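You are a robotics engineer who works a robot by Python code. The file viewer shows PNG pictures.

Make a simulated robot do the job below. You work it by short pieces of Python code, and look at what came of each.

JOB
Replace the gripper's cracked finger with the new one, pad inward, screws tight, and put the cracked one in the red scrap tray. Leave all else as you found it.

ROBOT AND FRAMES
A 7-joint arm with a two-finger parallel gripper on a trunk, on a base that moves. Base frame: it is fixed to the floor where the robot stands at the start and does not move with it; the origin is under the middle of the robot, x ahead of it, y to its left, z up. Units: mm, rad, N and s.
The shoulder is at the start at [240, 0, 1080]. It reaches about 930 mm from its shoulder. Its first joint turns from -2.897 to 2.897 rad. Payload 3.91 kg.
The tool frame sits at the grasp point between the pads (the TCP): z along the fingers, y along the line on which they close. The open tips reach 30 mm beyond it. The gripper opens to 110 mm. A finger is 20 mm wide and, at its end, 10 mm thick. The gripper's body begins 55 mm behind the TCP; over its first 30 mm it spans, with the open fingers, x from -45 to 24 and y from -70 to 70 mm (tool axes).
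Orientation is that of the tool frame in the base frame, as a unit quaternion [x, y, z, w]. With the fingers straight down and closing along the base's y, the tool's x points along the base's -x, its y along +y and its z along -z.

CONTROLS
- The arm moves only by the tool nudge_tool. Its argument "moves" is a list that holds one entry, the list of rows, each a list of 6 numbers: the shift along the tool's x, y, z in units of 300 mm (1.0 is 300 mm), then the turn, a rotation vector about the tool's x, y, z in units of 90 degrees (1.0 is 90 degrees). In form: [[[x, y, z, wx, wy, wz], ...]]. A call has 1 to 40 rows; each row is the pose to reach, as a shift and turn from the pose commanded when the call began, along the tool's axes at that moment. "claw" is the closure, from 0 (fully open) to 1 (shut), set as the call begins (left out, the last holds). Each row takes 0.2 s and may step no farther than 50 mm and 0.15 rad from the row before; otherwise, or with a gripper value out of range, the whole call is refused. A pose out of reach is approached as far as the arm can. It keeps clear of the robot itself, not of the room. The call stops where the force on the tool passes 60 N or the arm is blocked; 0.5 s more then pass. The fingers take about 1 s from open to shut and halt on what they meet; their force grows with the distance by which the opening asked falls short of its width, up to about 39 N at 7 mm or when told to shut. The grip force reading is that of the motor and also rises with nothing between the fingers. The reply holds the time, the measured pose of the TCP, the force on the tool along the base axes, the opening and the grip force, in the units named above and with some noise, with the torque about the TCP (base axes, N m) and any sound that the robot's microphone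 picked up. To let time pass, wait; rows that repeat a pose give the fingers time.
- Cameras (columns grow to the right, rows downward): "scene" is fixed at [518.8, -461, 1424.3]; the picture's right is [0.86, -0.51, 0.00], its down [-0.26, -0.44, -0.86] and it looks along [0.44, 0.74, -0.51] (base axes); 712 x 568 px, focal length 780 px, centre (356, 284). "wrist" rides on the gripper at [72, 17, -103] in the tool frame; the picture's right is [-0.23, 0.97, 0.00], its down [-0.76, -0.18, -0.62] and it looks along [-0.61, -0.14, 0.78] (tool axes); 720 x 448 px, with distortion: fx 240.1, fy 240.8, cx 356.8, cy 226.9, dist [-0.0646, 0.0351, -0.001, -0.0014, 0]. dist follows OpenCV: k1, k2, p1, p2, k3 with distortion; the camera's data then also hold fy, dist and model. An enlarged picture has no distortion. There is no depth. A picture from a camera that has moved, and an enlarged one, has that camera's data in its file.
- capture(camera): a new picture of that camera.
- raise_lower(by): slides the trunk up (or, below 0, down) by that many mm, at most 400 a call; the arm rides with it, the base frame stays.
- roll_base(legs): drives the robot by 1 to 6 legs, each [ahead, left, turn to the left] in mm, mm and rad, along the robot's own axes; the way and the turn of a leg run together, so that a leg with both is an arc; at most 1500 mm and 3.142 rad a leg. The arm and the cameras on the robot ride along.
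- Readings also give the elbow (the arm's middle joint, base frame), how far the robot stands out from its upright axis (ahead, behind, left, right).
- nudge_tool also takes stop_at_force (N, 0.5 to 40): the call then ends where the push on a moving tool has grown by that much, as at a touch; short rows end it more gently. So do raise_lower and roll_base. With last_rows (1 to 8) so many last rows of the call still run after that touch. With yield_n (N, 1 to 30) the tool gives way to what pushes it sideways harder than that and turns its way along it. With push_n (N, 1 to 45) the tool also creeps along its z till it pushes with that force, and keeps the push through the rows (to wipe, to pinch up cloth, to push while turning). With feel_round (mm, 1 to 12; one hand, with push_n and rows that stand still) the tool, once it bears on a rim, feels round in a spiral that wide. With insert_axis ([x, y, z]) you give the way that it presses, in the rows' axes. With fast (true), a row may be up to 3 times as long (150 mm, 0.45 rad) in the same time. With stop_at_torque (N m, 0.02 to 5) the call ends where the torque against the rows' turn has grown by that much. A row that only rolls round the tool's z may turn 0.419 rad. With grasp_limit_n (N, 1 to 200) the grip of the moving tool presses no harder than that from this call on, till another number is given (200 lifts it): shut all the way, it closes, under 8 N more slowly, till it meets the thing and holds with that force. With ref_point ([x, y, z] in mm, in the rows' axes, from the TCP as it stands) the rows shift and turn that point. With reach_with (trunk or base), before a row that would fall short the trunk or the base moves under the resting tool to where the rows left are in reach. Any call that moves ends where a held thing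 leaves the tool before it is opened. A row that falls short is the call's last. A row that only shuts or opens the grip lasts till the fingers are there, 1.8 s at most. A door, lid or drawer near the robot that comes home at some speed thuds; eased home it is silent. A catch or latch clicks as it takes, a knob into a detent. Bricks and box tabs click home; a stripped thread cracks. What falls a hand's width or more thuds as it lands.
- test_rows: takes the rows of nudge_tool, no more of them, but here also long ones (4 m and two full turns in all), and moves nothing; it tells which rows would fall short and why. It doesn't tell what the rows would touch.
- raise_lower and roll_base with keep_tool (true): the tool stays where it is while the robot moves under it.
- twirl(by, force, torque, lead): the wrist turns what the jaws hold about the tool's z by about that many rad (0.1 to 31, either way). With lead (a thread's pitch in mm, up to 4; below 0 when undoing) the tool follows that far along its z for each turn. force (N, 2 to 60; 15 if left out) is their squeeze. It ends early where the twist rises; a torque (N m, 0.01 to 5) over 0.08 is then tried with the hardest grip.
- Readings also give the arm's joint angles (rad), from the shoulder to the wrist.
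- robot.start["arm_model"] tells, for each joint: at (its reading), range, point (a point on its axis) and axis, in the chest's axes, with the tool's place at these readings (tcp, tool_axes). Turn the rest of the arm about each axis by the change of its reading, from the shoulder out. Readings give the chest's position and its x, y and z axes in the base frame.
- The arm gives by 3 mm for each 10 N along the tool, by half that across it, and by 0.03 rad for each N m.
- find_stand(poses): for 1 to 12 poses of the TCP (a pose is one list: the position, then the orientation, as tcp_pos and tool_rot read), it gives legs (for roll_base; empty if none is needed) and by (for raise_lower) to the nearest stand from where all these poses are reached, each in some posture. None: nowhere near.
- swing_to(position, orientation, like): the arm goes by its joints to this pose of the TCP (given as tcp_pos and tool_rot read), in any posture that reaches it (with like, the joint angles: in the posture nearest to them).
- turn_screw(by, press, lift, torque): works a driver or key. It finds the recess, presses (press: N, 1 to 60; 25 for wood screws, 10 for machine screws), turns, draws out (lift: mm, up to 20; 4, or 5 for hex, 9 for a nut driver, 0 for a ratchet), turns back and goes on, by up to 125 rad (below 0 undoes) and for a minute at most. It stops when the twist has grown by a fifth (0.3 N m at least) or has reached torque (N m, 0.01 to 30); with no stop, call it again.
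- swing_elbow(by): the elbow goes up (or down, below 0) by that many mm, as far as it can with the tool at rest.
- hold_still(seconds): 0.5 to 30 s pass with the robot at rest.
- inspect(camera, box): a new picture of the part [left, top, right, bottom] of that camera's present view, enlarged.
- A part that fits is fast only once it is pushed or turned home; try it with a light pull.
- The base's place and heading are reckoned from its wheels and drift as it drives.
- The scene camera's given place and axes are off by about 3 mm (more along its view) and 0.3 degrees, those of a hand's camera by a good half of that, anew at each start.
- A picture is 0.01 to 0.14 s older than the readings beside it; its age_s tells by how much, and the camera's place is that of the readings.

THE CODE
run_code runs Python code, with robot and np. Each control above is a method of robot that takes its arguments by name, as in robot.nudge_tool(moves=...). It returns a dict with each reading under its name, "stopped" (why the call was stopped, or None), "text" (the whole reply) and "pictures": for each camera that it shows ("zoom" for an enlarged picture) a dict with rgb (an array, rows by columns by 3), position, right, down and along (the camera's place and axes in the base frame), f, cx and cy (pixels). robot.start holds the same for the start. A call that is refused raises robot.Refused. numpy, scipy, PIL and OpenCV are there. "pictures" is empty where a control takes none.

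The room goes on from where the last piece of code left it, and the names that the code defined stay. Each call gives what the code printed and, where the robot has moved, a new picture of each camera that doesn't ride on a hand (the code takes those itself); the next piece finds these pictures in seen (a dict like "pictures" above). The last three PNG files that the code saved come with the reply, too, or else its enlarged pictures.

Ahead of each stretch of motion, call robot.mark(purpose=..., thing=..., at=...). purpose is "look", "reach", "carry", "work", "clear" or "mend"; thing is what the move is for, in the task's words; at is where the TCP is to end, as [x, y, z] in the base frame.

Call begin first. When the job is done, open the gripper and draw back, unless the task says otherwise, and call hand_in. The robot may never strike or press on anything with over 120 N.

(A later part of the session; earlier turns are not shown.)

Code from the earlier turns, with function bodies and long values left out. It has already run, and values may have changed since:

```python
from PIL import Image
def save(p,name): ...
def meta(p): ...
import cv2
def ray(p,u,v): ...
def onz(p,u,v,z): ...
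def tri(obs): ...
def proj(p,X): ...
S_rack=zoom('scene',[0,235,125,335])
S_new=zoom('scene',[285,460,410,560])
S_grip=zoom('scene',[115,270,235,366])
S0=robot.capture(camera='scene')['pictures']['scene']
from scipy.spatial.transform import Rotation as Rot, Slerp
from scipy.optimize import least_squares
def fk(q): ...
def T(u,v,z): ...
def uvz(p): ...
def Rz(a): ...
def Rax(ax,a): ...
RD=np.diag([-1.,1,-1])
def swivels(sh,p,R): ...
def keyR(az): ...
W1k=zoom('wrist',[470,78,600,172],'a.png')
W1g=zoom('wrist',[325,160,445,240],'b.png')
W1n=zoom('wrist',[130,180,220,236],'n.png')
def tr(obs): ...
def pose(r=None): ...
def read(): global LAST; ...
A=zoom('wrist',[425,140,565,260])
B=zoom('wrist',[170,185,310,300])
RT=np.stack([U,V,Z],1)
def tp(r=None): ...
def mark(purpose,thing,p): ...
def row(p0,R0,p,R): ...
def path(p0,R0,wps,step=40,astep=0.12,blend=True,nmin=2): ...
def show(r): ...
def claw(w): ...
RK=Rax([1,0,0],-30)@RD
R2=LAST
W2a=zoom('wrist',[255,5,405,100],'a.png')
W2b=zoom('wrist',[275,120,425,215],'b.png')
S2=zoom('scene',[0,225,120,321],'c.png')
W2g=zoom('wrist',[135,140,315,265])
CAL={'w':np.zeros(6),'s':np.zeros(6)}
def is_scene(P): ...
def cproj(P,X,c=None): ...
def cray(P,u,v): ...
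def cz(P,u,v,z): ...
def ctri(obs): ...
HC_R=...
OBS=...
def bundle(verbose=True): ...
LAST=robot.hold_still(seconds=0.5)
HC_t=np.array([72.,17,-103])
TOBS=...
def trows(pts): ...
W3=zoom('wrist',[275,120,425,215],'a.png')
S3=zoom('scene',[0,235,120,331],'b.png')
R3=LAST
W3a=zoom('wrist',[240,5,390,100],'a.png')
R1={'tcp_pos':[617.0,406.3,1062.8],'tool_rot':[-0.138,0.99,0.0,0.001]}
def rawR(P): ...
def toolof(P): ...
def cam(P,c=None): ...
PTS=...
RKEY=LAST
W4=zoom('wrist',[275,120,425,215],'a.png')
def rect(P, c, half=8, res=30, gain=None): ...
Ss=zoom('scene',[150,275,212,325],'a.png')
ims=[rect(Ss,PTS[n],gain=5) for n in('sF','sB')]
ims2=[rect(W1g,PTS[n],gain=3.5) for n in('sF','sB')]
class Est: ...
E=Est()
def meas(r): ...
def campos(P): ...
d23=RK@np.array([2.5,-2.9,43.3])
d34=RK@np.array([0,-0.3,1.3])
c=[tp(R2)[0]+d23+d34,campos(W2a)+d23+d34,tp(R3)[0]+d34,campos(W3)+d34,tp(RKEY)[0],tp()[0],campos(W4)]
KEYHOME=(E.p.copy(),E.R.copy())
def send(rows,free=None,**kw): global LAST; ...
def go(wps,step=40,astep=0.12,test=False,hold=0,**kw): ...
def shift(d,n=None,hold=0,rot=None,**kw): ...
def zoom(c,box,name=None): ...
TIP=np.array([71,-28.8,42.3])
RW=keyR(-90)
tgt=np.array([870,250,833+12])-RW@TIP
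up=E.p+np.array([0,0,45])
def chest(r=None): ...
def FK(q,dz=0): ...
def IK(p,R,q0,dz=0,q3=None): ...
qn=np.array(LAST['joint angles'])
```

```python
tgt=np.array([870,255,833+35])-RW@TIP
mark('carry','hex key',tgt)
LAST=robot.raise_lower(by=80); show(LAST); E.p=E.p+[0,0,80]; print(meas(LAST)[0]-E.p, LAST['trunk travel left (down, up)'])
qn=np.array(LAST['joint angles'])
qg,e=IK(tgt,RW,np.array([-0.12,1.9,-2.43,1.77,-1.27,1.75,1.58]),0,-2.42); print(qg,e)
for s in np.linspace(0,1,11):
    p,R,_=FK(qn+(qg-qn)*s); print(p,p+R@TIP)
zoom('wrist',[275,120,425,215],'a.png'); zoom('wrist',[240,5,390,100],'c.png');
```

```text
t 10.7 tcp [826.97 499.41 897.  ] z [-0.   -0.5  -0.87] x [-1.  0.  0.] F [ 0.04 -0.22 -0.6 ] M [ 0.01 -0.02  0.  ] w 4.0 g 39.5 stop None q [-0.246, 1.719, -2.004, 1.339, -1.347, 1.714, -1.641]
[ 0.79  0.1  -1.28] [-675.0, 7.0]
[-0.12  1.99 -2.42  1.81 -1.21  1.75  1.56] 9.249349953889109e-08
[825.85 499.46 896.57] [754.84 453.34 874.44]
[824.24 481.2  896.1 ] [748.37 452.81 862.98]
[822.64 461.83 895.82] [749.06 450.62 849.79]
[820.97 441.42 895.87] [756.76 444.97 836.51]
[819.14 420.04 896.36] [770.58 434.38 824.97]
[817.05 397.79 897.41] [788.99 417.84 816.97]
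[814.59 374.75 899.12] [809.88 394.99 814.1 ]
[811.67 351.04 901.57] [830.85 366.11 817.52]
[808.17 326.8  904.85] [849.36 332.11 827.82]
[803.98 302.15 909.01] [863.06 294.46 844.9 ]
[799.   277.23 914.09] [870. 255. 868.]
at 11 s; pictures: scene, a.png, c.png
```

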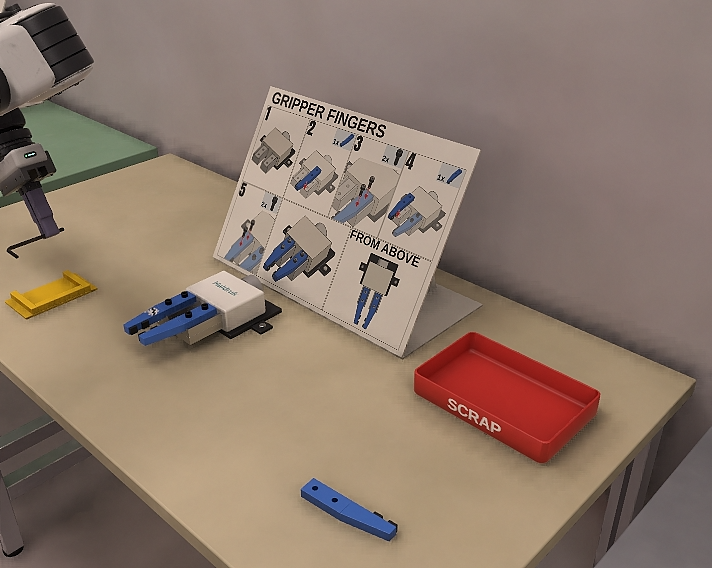

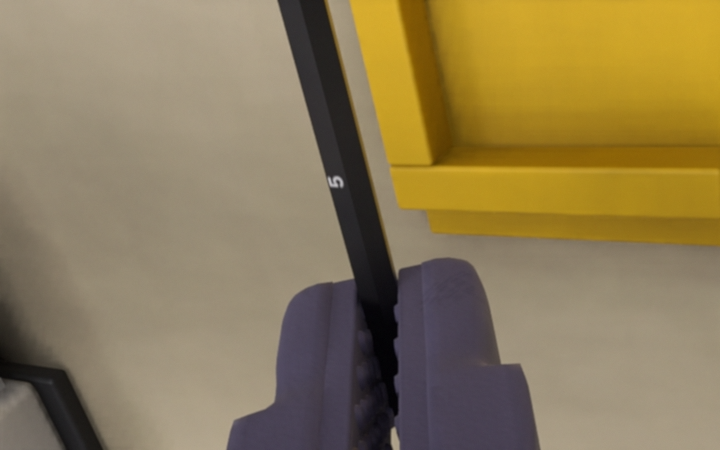

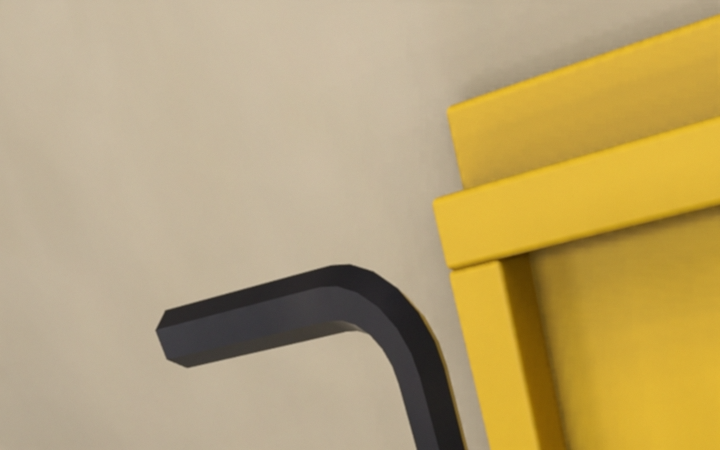

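```python
def swing(p,R,like):
    global LAST
    LAST=robot.swing_to(position=[float(x) for x in RT@p],orientation=[float(x) for x in Rot.from_matrix(RT@R).as_quat()],like=[float(x) for x in like]); show(LAST)
    E.p=np.array(p,float);E.R=R.copy();E.n=4; pm,Rm,_=meas(LAST); print('   innov',pm-E.p,np.degrees(Rot.from_matrix(Rm@R.T).as_rotvec()),LAST['trunk travel left (down, up)'])
tgt=np.array([870,251,833+32])-RW@TIP
swing(tgt,RW,qg)
save(robot.capture(camera='wrist')['pictures']['wrist'],'c.png')
W5=zoom('wrist',[190,5,350,105],'a.png'); S5=zoom('scene',[112,245,232,341],'b.png')
```

```text
t 15.2 tcp [799.91 274.74 911.8 ] z [ 0.   -0.86 -0.5 ] x [1. 0. 0.] F [ 0.86 -0.25 -0.5 ] M [0.01 0.02 0.02] w 4.0 g 39.1 stop None q [-0.11, 1.986, -2.419, 1.812, -1.225, 1.747, 1.56]
   innov [0.62 0.93 0.04] [ 0.09 -0.03  0.17] [-675.0, 7.0]
at 15 s; pictures: scene, c.png, a.png, b.png
```

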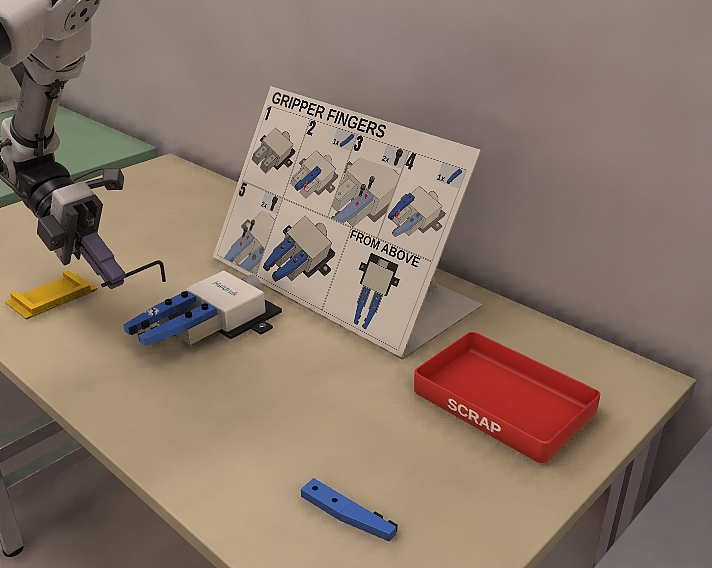

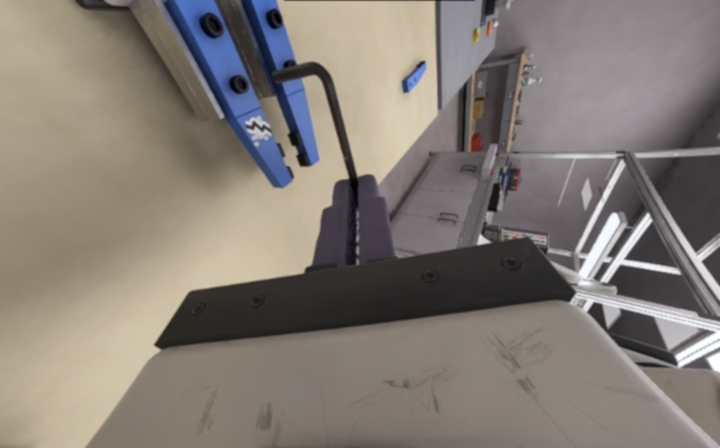

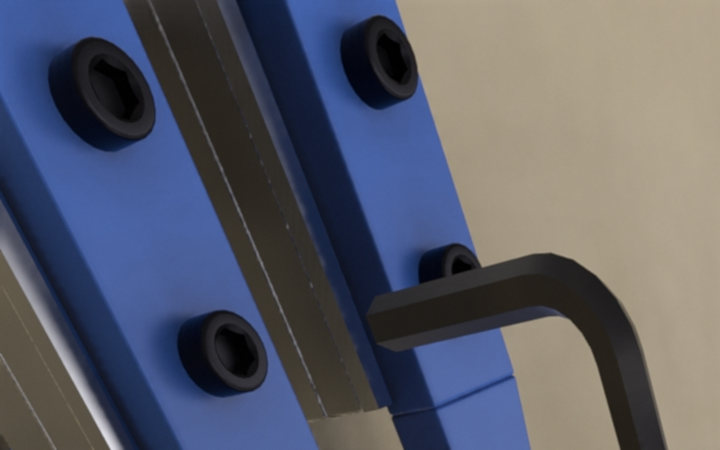

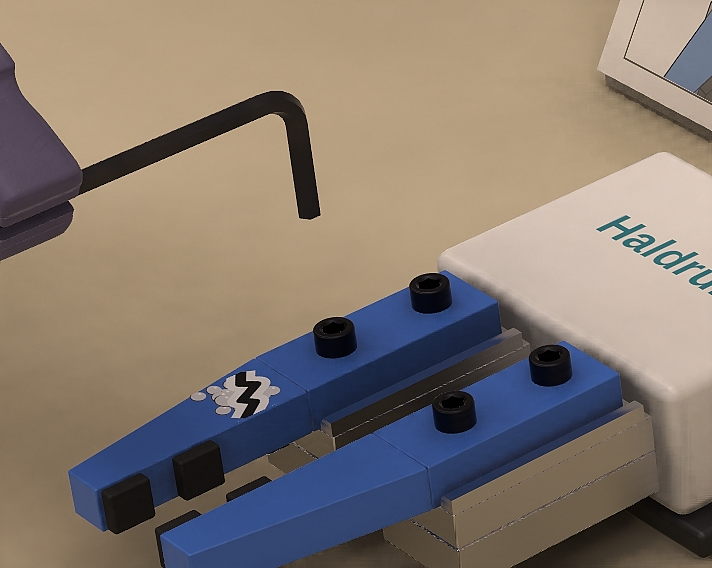

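```python
VIEW={}
def setview(k,Ps,tool=None):
    VIEW.setdefault(k,np.zeros(6))
    for P in Ps:
        P['view']=k
        if tool is not None: P['tool']=tool
def avgtool(r,P): return ((tp(r)[0]+campos(P))/2, Rot.from_matrix([tp(r)[1],rawR(P)@HC_R.T]).mean().as_matrix())
setview('w1',[W1k,W1g,W1n,A,B],avgtool(R1,W1k)); setview('w2',[W2a,W2b,W2g],(KEYHOME[0]-d23-d34,RK)); setview('w3',[W3,W3a],(KEYHOME[0]-d34,RK)); setview('w5',[W5])
setview('s0',[S_grip,S_new,S_rack]);setview('s2',[S2]);setview('s3',[S3]);setview('s5',[S5])
def toolof(P):
    p,R=P['tool']; e=VIEW.get(P.get('view'),np.zeros(6)); return p+e[:3],Rot.from_rotvec(e[3:]).as_matrix()@R
def cam(P,c=None):
    if c is None: c=CAL['s' if is_scene(P) else 'w']
    if is_scene(P):
        if '_R' not in P: P['_R']=rawR(P)
        e=VIEW.get(P.get('view'),np.zeros(6)); Rc=Rot.from_rotvec(e[3:]).as_matrix()@P['_R']; o=RT.T@np.array(P['position'])+e[:3]
    else: p,R=toolof(P); Rc=R@HC_R; o=p+R@HC_t
    return o+Rc@c[:3], Rc@Rot.from_rotvec(c[3:]).as_matrix()
def bundle(verbose=True):
    names=list(OBS); X0=np.array([ctri(OBS[n])[0] for n in names]); vk=sorted({o[0]['view'] for n in names for o in OBS[n]}|{t[0]['view'] for t in TOBS}); nv=6*len(vk)
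    def res(x):
        CAL['w'],CAL['s']=x[:6],x[6:12]; X=x[12+nv:].reshape(-1,3); out=[x[:6]/np.r_[[2]*3,[.004]*3],x[6:12]/np.r_[[6]*3,[.008]*3]]
        for i,k in enumerate(vk):
            VIEW[k]=x[12+6*i:18+6*i]; out.append(VIEW[k]/(np.r_[[.6]*3,[.002]*3] if k[0]=='w' else np.r_[[.1]*3,[.0005]*3]))
        for n,Xi in zip(names,X):
            for P,u,v in OBS[n]: out.append((cproj(P,Xi)[0]-[u,v])/1.5)
        for P,Wp,t,u,v in TOBS:
            p,R=toolof(Wp); out.append((cproj(P,p+R@np.array(t))[0]-[u,v])/2.5)
        return np.concatenate(out)
    s=least_squares(res,np.r_[CAL['w'],CAL['s'],np.concatenate([VIEW[k] for k in vk]),X0.ravel()],x_scale='jac',max_nfev=12)
    res(s.x); PTS=dict(zip(names,s.x[12+nv:].reshape(-1,3)))
    print('w',s.x[:3],np.degrees(s.x[3:6]),'s',s.x[6:9],np.degrees(s.x[9:12]),'rms',np.sqrt(np.mean(s.fun**2)))
    for k in vk: print(k,VIEW[k][:3],np.degrees(VIEW[k][3:]))
    for n in names:
        if verbose or n[0] in 'so': print(n,PTS[n],[np.round(cproj(P,PTS[n])[0]-[u,v],1).tolist() for P,u,v in OBS[n]])
    return PTS
OBS['sF']+=[(W5,235,351),(S5,334,327)];OBS['sB']+=[(W5,115,88),(S5,430,283)];OBS['oB']+=[(W5,392,57),(S5,550,355)];OBS['oF']+=[(S5,453,401)]
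CAL={'w':np.zeros(6),'s':np.zeros(6)}
PTS=bundle()
X,e=ctri([(W5,379,322),(S5,309,213)]); print('tip',X,e,PTS['sF']-X); p,R=toolof(W5); print(R.T@(X-p))
X2,e=ctri([(W5,519,289),(S5,297,126)]); print('top',X2,e)
```

```text
w [-0.57 -1.65 -4.05] [0.03 0.02 0.  ] s [-3.67  3.64 -5.95] [0.17 0.11 0.01] rms 0.4523444479224821
s0 [ 0. -0. -0.] [-0.  0. -0.]
s2 [ 0. -0.  0.] [ 0.   -0.01 -0.01]
s3 [-0.  0.  0.] [0. 0. 0.]
s5 [-0.  0. -0.] [-0.  0.  0.]
w1 [ 0.47 -0.16  0.41] [ 0.02 -0.07 -0.04]
w2 [-0.5  -0.67 -0.25] [0.01 0.05 0.03]
w3 [ 0.42  0.43 -0.  ] [-0.01 -0.03 -0.03]
w5 [-0.31  0.42 -0.15] [0.02 0.02 0.04]
c2 [740.52 437.83 782.99] [[0.8, 0.8], [0.5, -0.2], [-1.0, 1.4], [-0.6, 0.6]]
c4 [740.86 507.09 783.26] [[0.8, 0.2], [-1.2, 0.4], [0.1, 0.9], [0.7, -0.2]]
barc [751.49 437.68 793.07] [[0.3, 2.7], [0.1, -0.9], [-1.2, 1.0], [-0.2, 0.4]]
bl1 [751.88 507.13 793.45] [[0.4, -1.6], [0.4, 0.7], [-0.3, 0.6], [-0.4, 0.1]]
bl2 [761.3  507.07 793.84] [[-0.6, 0.6], [0.0, -0.7], [0.8, -1.2], [0.1, -0.1]]
j1 [761.23 437.99 793.18] [[-0.8, 0.5], [0.4, -0.0], [1.2, -1.9], [0.0, -1.2]]
i1 [761.62 448.22 793.21] [[0.5, -1.6], [0.3, 0.0], [-0.1, 0.8], [-0.4, 0.8]]
five [800.55 487.25 799.14] [[0.3, 0.0], [-0.3, -0.1], [0.1, 0.3], [0.2, 0.1]]
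i2 [838.63 447.96 793.7 ] [[-0.3, -0.7], [1.1, 0.1], [-0.0, 0.1], [-0.9, 0.3]]
j2 [839.21 437.68 793.1 ] [[0.4, -0.3], [-0.5, -0.2], [0.7, -0.3], [0.4, -0.1]]
fc [848.64 437.39 793.39] [[-1.0, -0.2], [0.3, -0.4], [-0.1, -1.1]]
tip [755.46 453.81 796.74] [[-0.5, -0.4], [-1.3, 0.7], [-0.4, -0.5], [1.1, -0.5]]
sF [869.93 250.52 834.2 ] [[0.4, 0.1], [0.2, 0.8], [-0.1, 0.7], [0.6, -0.2]]
sB [897.77 250.33 834.32] [[0.6, -0.1], [-0.2, 0.1], [-0.1, 0.2], [-0.2, -0.3]]
oF [869.5  202.84 833.99] [[-0.4, -0.0], [0.1, 1.2], [-0.2, 0.7]]
oB [897.56 202.48 834.22] [[-0.5, 0.1], [-0.7, -1.0], [0.1, -0.6], [-0.3, -0.1]]
tip [869.09 252.81 865.63] [0.22 0.22] [  0.83  -2.28 -31.43]
[ 70.4  -28.75  40.75]
top [869.19 253.29 888.99] [0.11 0.11]
at 15 s; pictures: none, as the robot has not moved
```

```python
TIP=R.T@(X-p); SF=PTS['sF'].copy(); SB=PTS['sB'].copy()
def look(X,tag=''):
    Pw=robot.capture(camera='wrist')['pictures']['wrist']; c=proj(Pw,RT@X)[0]; c=np.clip(c,[56,36],[664,412])
    W=zoom('wrist',[c[0]-56,c[1]-35,c[0]+56,c[1]+35]); c=np.clip(proj(S0,RT@X)[0],[50,40],[660,527]); S=zoom('scene',[c[0]-50,c[1]-40,c[0]+50,c[1]+40]); return W,S
def side(P,c,half=10,res=24,gamma=0.6):
    # upright view, in the plane through c square to the line of sight
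    o,_=cam(P); d=(c-o)/np.linalg.norm(c-o); r=np.cross(d,[0,0,1]); r/=np.linalg.norm(r); dn=np.cross(d,r)
    n=int(2*half*res); g=(np.arange(n)-n/2)/res; b,a=np.meshgrid(g,g,indexing='ij')
    m=cproj(P,c+a.reshape(-1,1)*r+b.reshape(-1,1)*dn).reshape(n,n,2).astype(np.float32)
    im=cv2.remap(np.asarray(P['rgb']).astype(np.float32),m[...,0],m[...,1],cv2.INTER_CUBIC)
    im=(np.clip(im/255,0,1)**gamma*255).astype(np.uint8); D=np.linalg.norm(c-o)
    def to(X): Y=np.atleast_2d(X)-o; return np.stack([Y@r,Y@dn],1)/(Y@d)[:,None]*D*res+n/2
    def back(x,y): return (P,*cproj(P,c+(x-n/2)/res*r+(y-n/2)/res*dn)[0])
    return im,to,back
def circ(c,r,n=36,a0=0): a=np.radians(a0)+np.arange(n)*2*np.pi/n; return c+np.stack([r*np.cos(a),r*np.sin(a),0*a],1)
def dots(im,pts,col):
    for x,y in pts: cv2.circle(im,(int(round(x*8)),int(round(y*8))),8,col,-1,cv2.LINE_AA,3)
def pair(W,S,c,head=None,tip=None,a0=0,name='a.png',half=10,res=24):
    out=[];global BK;BK=[]
    for P in (W,S):
        im,to,back=side(P,np.array(c,float),half,res); BK.append(back)
        if head is not None: dots(im,to(circ(head-[0,0,.3],4.9)),(0,255,0)); dots(im,to(circ(head-[0,0,6],5)),(0,255,0)); dots(im,to(head),(0,255,0))
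        if tip is not None:
            for h in np.arange(0,14,1.5): dots(im,to(circ(tip+[0,0,h],2.85,6,a0)),(255,0,0))
        out.append(im)
    Image.fromarray(np.hstack(out)).save(name)
mark('carry','hex key',E.p+[0.8,-2.3,-29])
shift([0.8,-2.3,-29],n=3)
W6,S6=look(SF+[0,0,8]); pair(W6,S6,SF+[0,0,2],head=SF,tip=SF+[0,0,2.4]); save(W6,'b.png'); save(S6,'c.png')
```

```text
t 16.1 tcp [800.82 271.77 881.3 ] z [ 0.   -0.86 -0.5 ] x [1. 0. 0.] F [-0.55  0.26 -1.1 ] M [-0.02  0.01  0.02] w 4.0 g 39.3 stop None q [-0.08, 1.888, -2.393, 1.78, -1.3, 1.773, 1.592]
    {"joints allow a turn about the tool's z of": [1.396, -4.538]}
    innov [ 0.43  0.35 -1.27] [ 0.11 -0.06  0.2 ] est [799.89 271.   881.84]
at 16 s; pictures: scene, a.png, b.png, c.png
```

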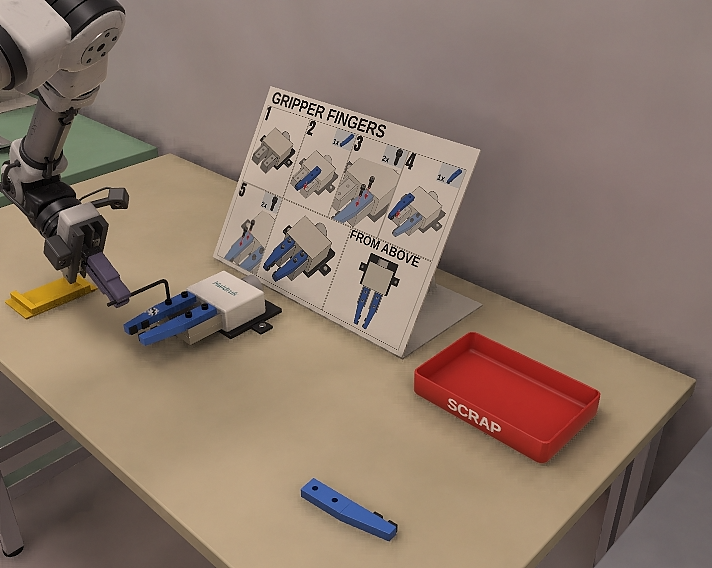

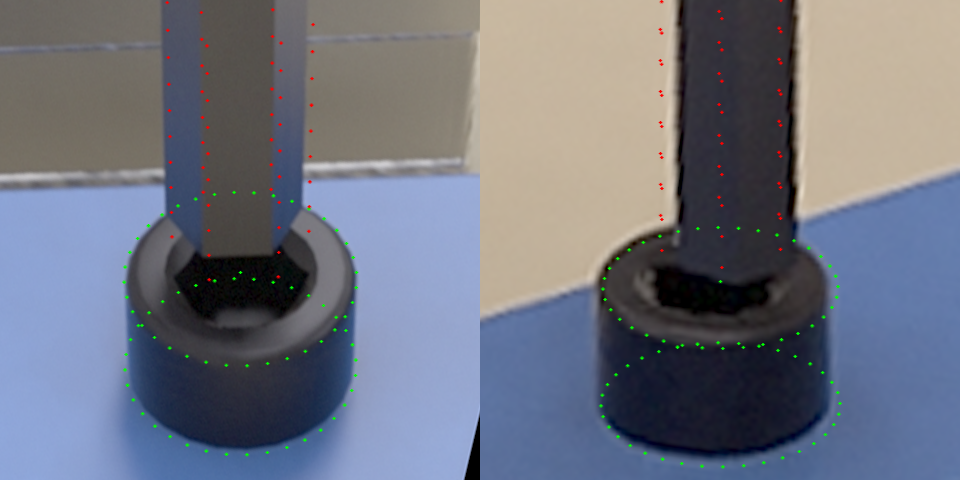

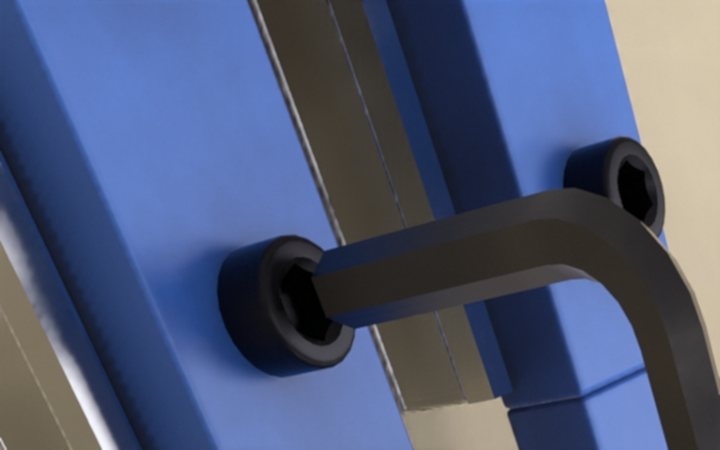

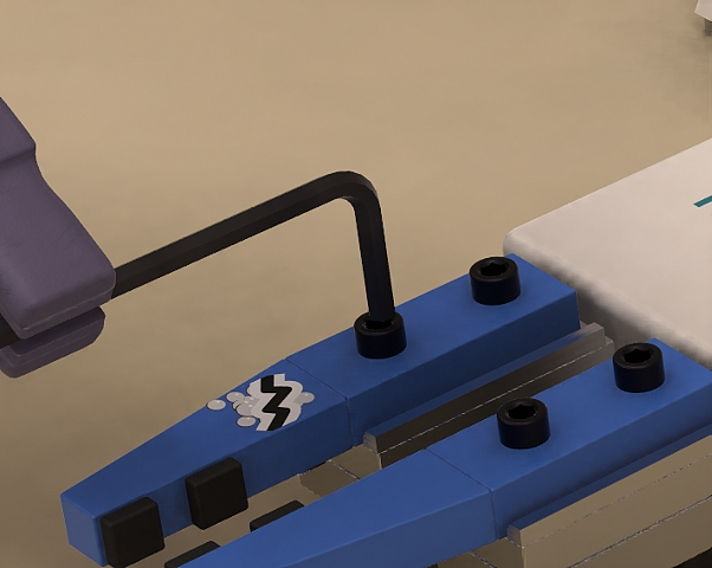

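```python
shift([-0.2,1.4,-1.0],n=1)
W6,S6=look(SF+[0,0,8]); pair(W6,S6,SF+[0,0,2],head=SF,tip=SF+[0,0,1.2])
```

```text
t 16.5 tcp [800.91 272.79 880.9 ] z [ 0.   -0.86 -0.5 ] x [1. 0. 0.] F [-0.52 -0.37 -0.2 ] M [ 0.02 -0.02 -0.02] w 4.0 g 38.5 stop None q [-0.082, 1.885, -2.393, 1.777, -1.299, 1.773, 1.593]
    {"joints allow a turn about the tool's z of": [1.396, -4.538]}
    innov [ 0.86  0.02 -0.54] [ 0.15 -0.04  0.21] est [799.83 272.41 880.75]
at 17 s; pictures: scene, a.png
```

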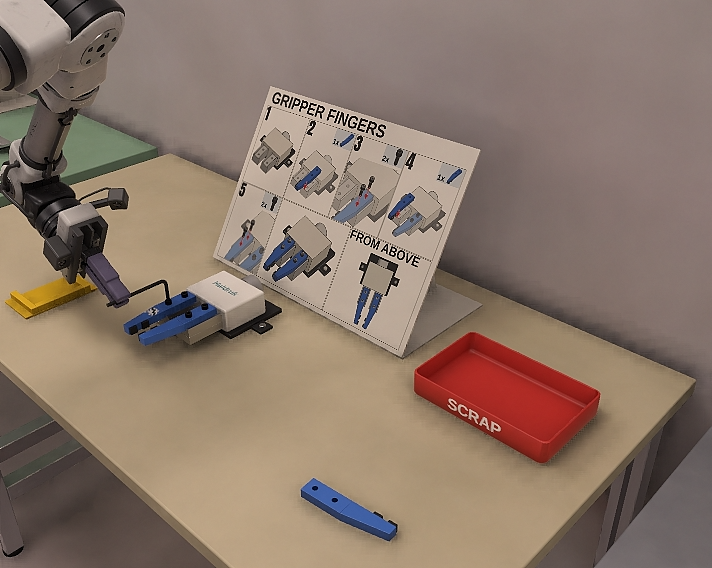

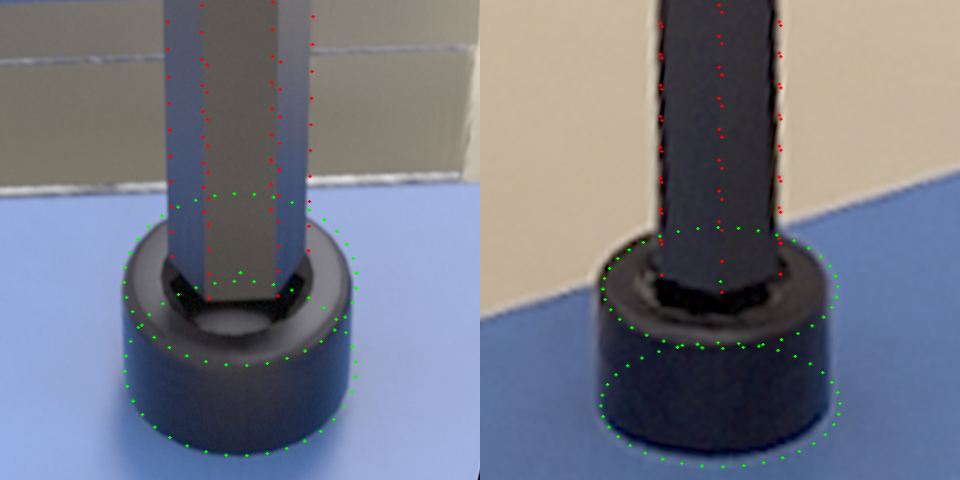

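```python
mark('work','front screw of the cracked finger',E.p+[0,0.3,-5.2])
pb=E.p.copy()
rows=[row(E.p,E.R,E.p+[0,0.3,-z],E.R) for z in (0.6,1.5,2.4,3.3,4.0,4.6,5.2)]
send(rows,stop_at_force=4)
W6,S6=look(SF+[0,0,8]); pair(W6,S6,SF+[0,0,2],head=SF,tip=SF+[0,0,-4]); save(W6,'b.png')
```

```text
t 18.3 tcp [800.48 273.12 876.9 ] z [-0.   -0.87 -0.5 ] x [ 1. -0.  0.] F [ 1.28 -0.27  1.1 ] M [ 0.01 -0.04 -0.01] w 4.0 g 38.5 stop None q [-0.089, 1.873, -2.398, 1.765, -1.3, 1.773, 1.599]
    {"joints allow a turn about the tool's z of": [1.396, -4.538]}
    innov [0.5  0.4  0.52] [-0.02 -0.08 -0.13] est [799.9  272.76 875.62]
at 18 s; pictures: scene, a.png, b.png
```

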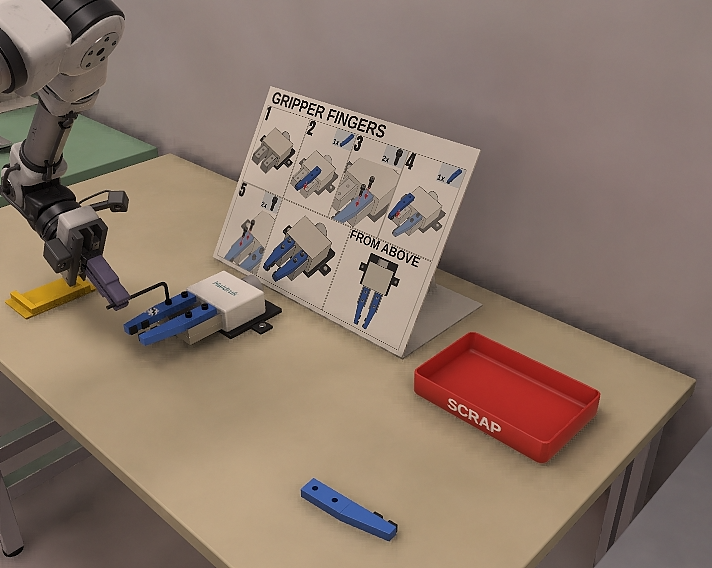

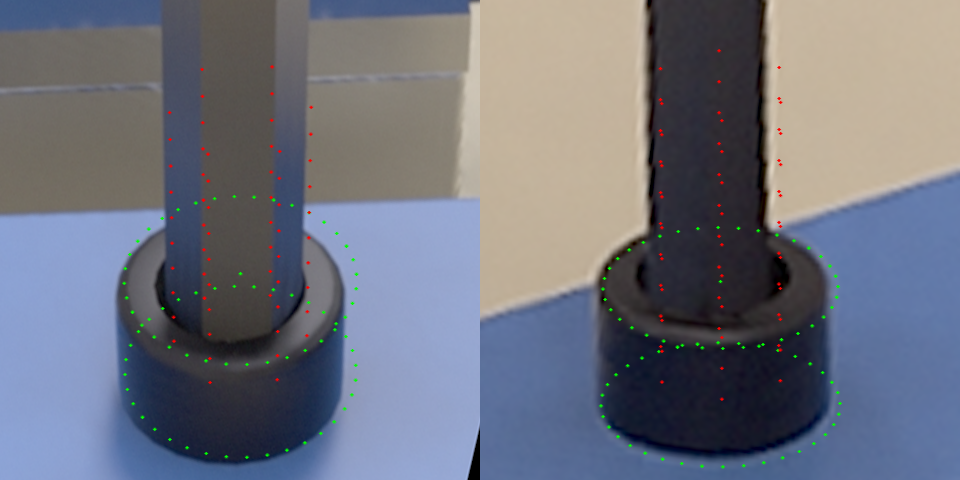

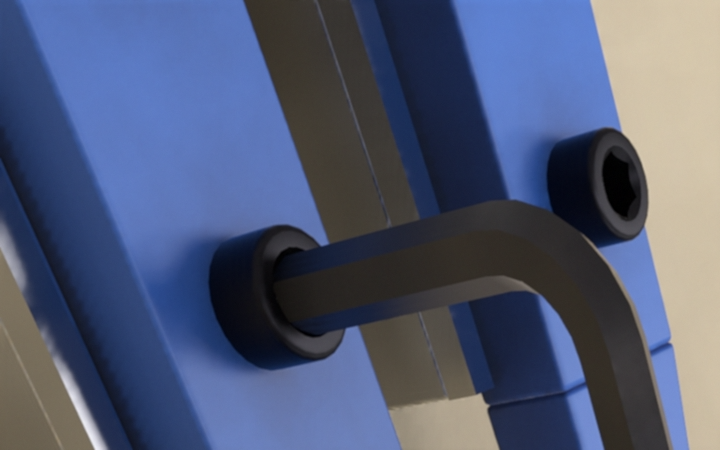

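```python
TIP=E.R.T@(np.array([870.3,251.3,830.4])-E.p); print(TIP)
def tq(r=None):
    r=r or LAST; F=RT.T@np.array(r['force'])+[0,0,0.2]; M=RT.T@np.array(r['moment']); return M+np.cross(-(E.R@TIP)/1000,F)
def turn(deg,per=3,dz=0,d=(0,0,0),**kw):
    n=max(1,int(np.ceil(abs(deg)/per))); c=E.p+E.R@TIP; rows=[]
    for k in range(1,n+1):
        R=Rz(deg*k/n)@E.R; rows.append(row(E.p,E.R,c+(np.array(d)+[0,0,dz])*k/n-R@TIP,R))
    r=send(rows,**kw); print('    torque at tip',tq(r),'az',np.degrees(np.arctan2(E.R[1,2],E.R[0,2]))); return r
mark('work','front screw of the cracked finger',SF-Rz(45)@E.R@TIP)
turn(6)
W6,S6=look(SF+[0,0,8]); pair(W6,S6,SF+[0,0,2],head=SF,tip=SF+[0,0,-4],a0=6); save(W6,'b.png'); save(S6,'c.png')
```

```text
[ 70.35 -28.4   41.3 ]
t 19.2 tcp [799.24 265.25 876.3 ] z [ 0.09 -0.86 -0.5 ] x [0.99 0.11 0.  ] F [2.97 0.91 0.9 ] M [ 0.   -0.2   0.08] w 4.0 g 38.9 stop None q [-0.084, 1.897, -2.409, 1.845, -1.375, 1.744, 1.583]
    {"joints allow a turn about the tool's z of": [1.396, -4.538]}
    innov [ 0.46 -0.12  0.17] [ 0.23 -0.08  0.02] est [798.1  265.27 875.64]
    torque at tip [-0.02  0.01 -0.03] az -83.91596577726953
at 19 s; pictures: scene, a.png, b.png, c.png
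```

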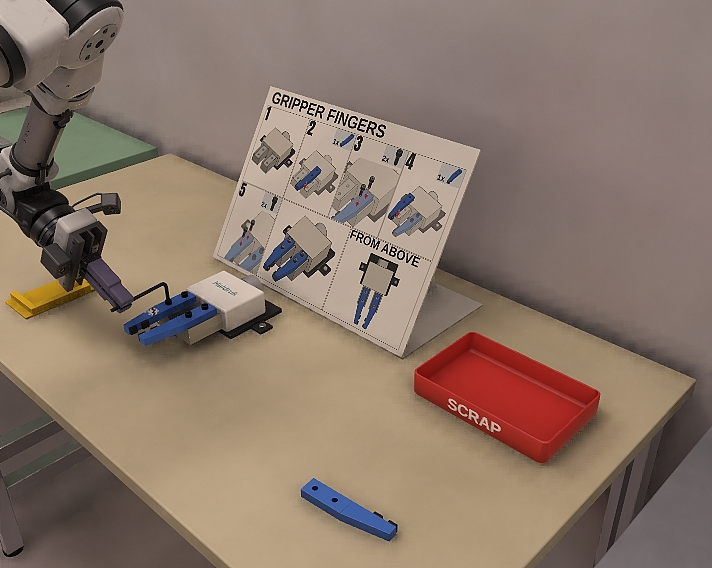

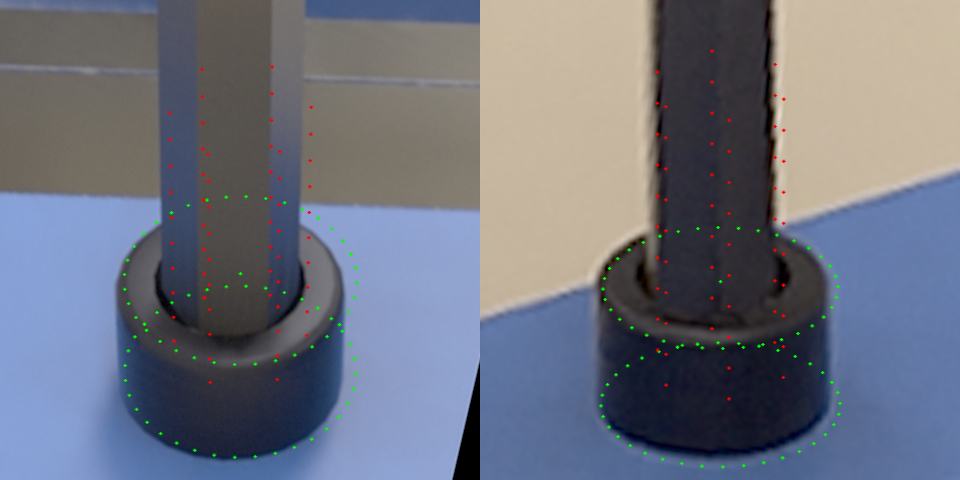

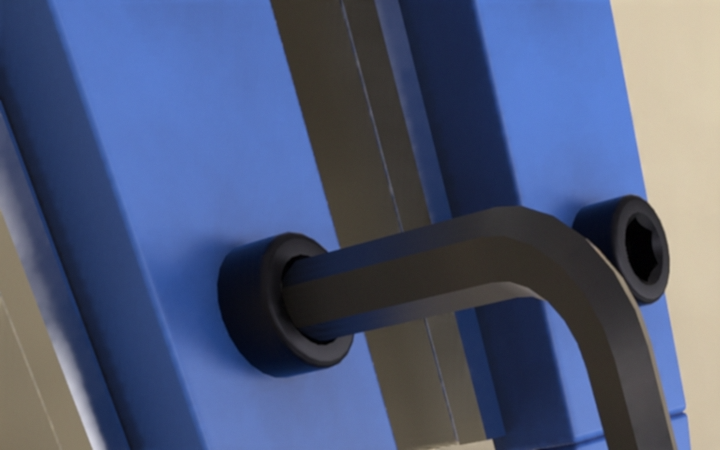

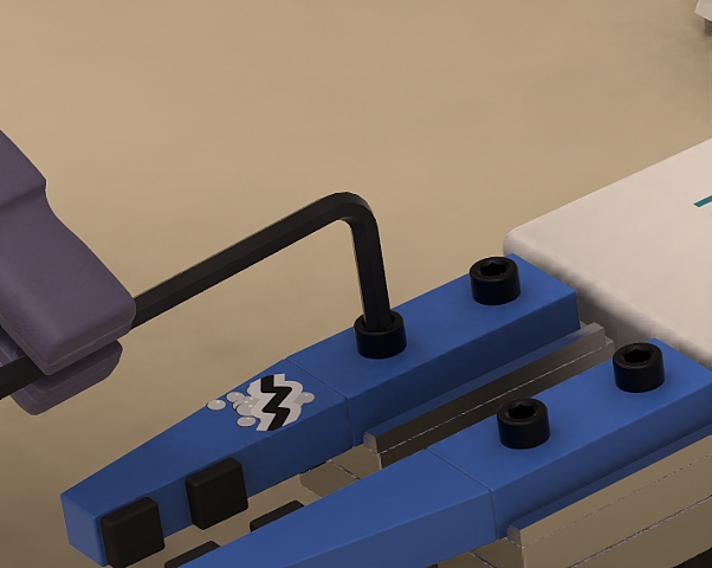

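```python
turn(9,d=(0.3,0,0))
W6,S6=look(SF+[0,0,8]); pair(W6,S6,SF+[0,0,2],head=SF,tip=SF+[0,0,-4],a0=15); save(W6,'b.png'); save(S6,'c.png')
```

```text
t 20.6 tcp [796.9  254.69 876.2 ] z [ 0.22 -0.84 -0.5 ] x [ 0.97  0.26 -0.  ] F [-1.97  1.09  1.3 ] M [0.05 0.01 0.04] w 4.0 g 39.4 stop None q [-0.04, 1.89, -2.382, 1.95, -1.524, 1.761, 1.562]
    {"joints allow a turn about the tool's z of": [1.396, -4.538]}
    innov [0.65 1.02 0.5 ] [-0.06  0.04 -0.03] est [797.19 253.92 875.71]
    torque at tip [ 0.01  0.03 -0.04] az -74.92333848182291
at 21 s; pictures: scene, a.png, b.png, c.png
```

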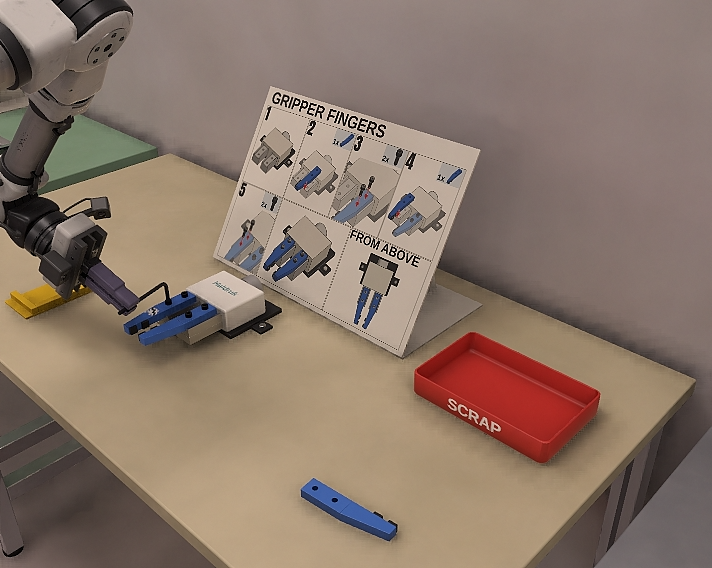

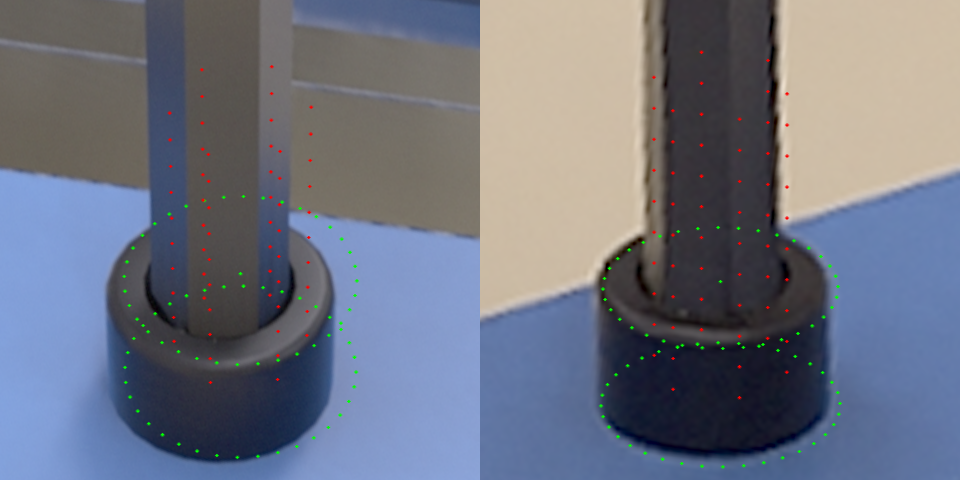

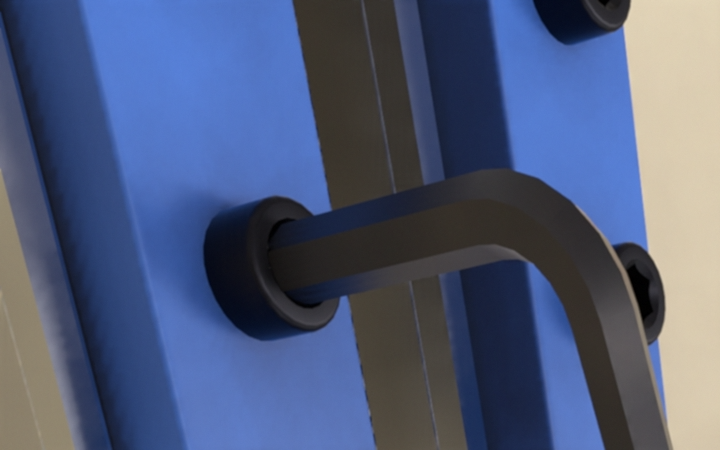

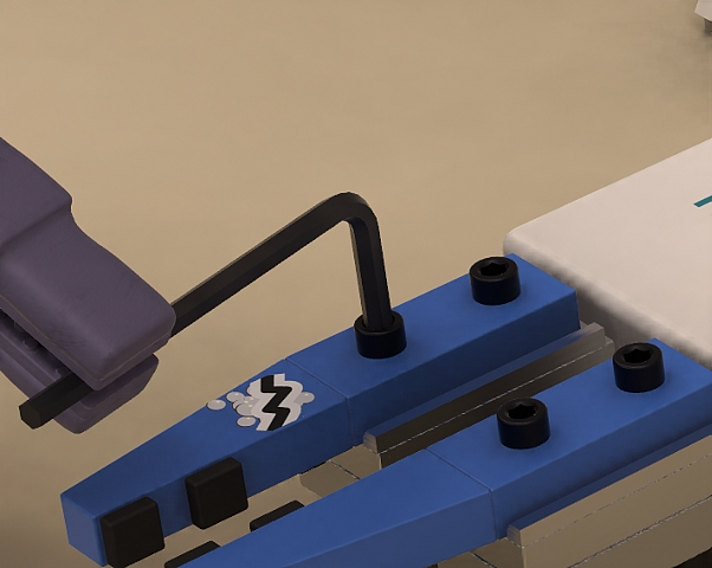

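```python
turn(10,d=(-0.15,0,0))
W6,S6=look(SF+[0,0,8]); pair(W6,S6,SF+[0,0,2]); save(W6,'b.png')
```

```text
t 21.9 tcp [797.97 241.88 877.3 ] z [ 0.36 -0.79 -0.5 ] x [ 0.91  0.42 -0.  ] F [ 2.45  1.27 -0.8 ] M [ 0.01 -0.18  0.02] w 4.0 g 39.2 stop None q [-0.009, 1.913, -2.393, 2.07, -1.676, 1.744, 1.534]
    {"joints allow a turn about the tool's z of": [1.396, -4.538]}
    innov [-0.4   0.6   0.38] [-0.04  0.02 -0.13] est [797.67 241.19 875.75]
    torque at tip [-0.04 -0.11 -0.05] az -64.94192092690041
at 22 s; pictures: scene, a.png, b.png
```

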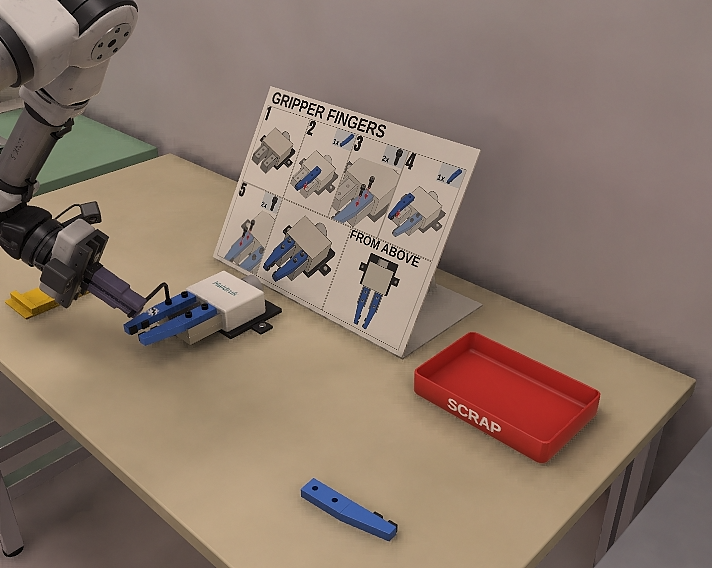

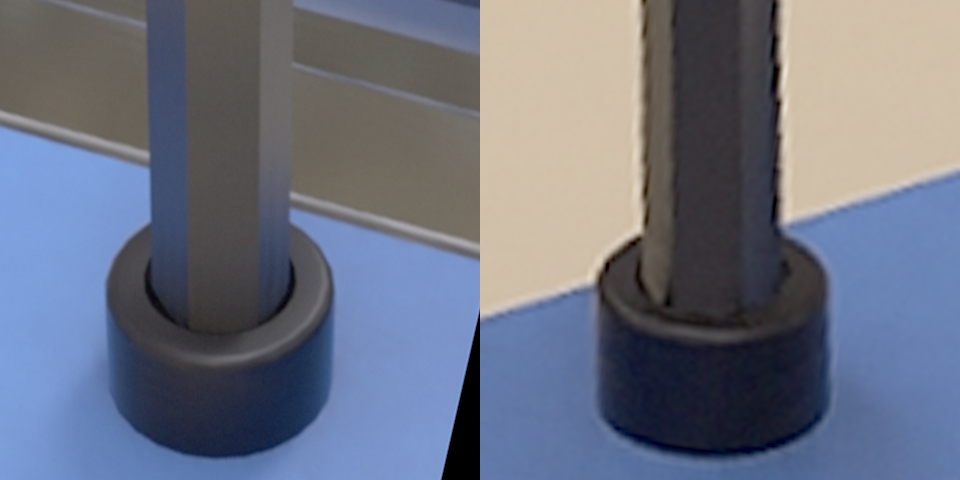

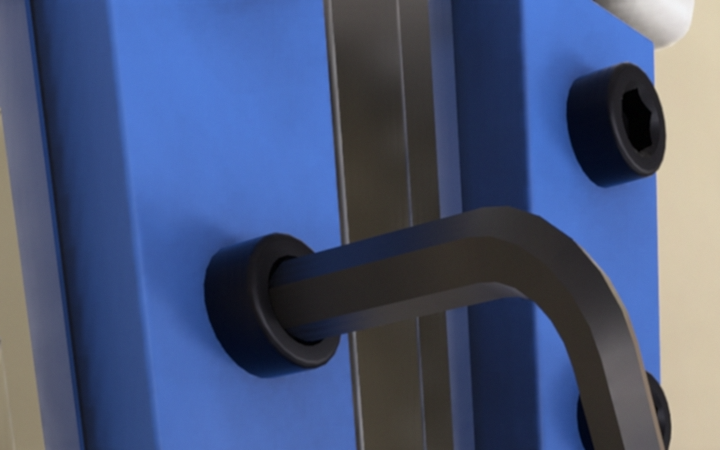

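```python
turn(20,per=4,stop_at_torque=0.5)
W6,S6=look(SF+[0,0,8]); pair(W6,S6,SF+[0,0,2]); save(W6,'b.png')
```

```text
t 23.4 tcp [805.72 215.88 875.  ] z [ 0.62 -0.61 -0.5 ] x [0.7  0.71 0.  ] F [-0.25  1.64  1.  ] M [ 0.1  -0.1   0.02] w 4.0 g 38.6 stop None q [0.12, 1.911, -2.417, 2.279, -2.08, 1.752, 1.431]
    {"joints allow a turn about the tool's z of": [1.745, -4.363]}
    innov [ 0.3  -0.47 -1.45] [ 0.06 -0.24  0.24] est [805.62 216.82 875.57]
    torque at tip [-0.02 -0.03 -0.1 ] az -44.896122201925664
at 23 s; pictures: scene, a.png, b.png
```

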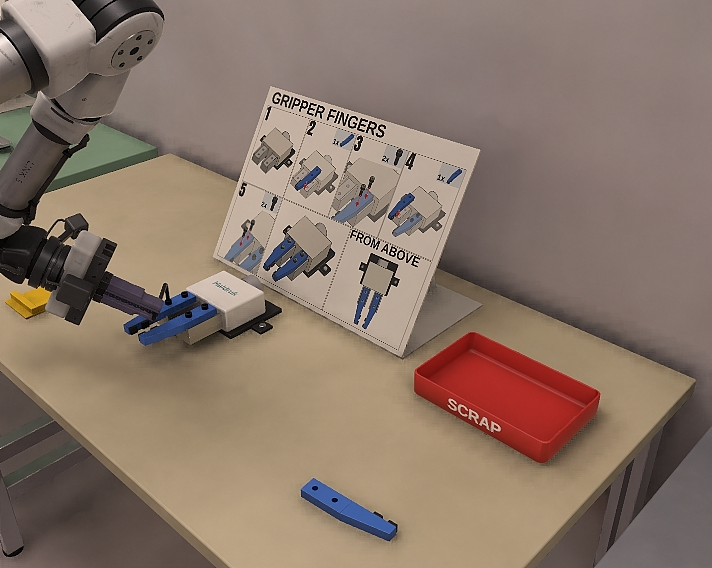

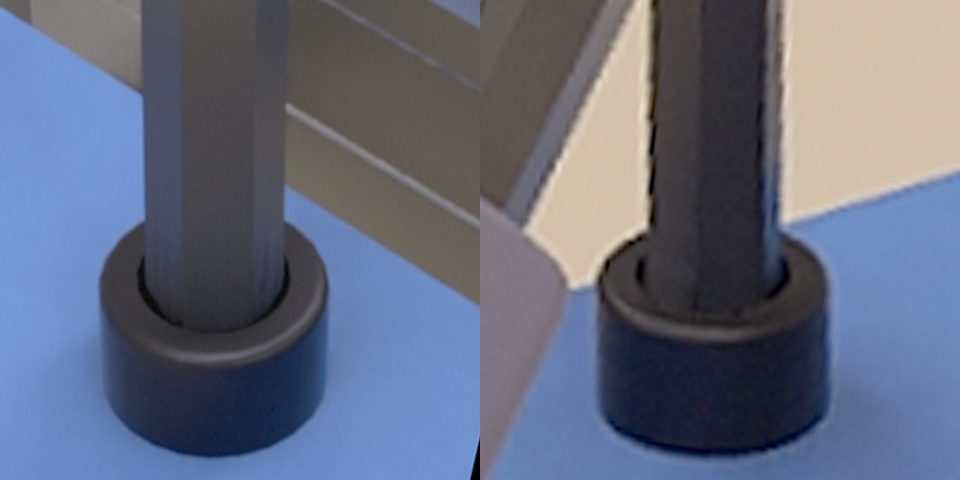

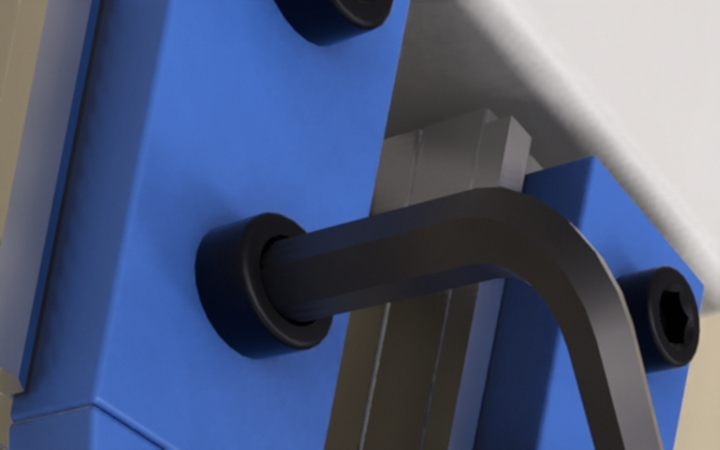

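```python
def tiprows(wps,step=8,astep=0.1):
    return [row(E.p,E.R,c-R@TIP,R) for c,R in path(E.p+E.R@TIP,E.R,wps,step,astep)]
c0=E.p+E.R@TIP; print(c0)
OFF=np.array([870.3,251.3,834.2])-SF
cb=SB+OFF+[0,0,1.5]
mark('carry','hex key',cb-RW@TIP)
send(tiprows([(c0+[0,0,13],E.R),(cb+[0,0,7],RW),(cb,RW)]))
W7,S7=look(SB+[-10,0,8]); pair(W7,S7,SB+[0,0,2],head=SB,tip=SB+[0,0,1.5]); save(W7,'c.png')
W7b,_=look(SF)
Image.fromarray(np.hstack([rect(W7b,SF,gain=4),rect(S7,SF,gain=5)])).save('b.png')
```

```text
[870.59 251.46 830.39]
t 26.1 tcp [828.   271.79 880.7 ] z [-0.   -0.87 -0.5 ] x [ 1. -0.  0.] F [ 0.62 -0.39 -0.7 ] M [ 0.04  0.01 -0.03] w 4.0 g 39.1 stop None q [0.003, 1.787, -2.278, 1.693, -1.417, 1.904, 1.546]
    {"joints allow a turn about the tool's z of": [1.396, -4.538]}
    innov [-0.08 -1.15 -0.69] [-0.13 -0.03 -0.22] est [827.78 272.53 880.98]
at 26 s; pictures: scene, a.png, c.png, b.png
```

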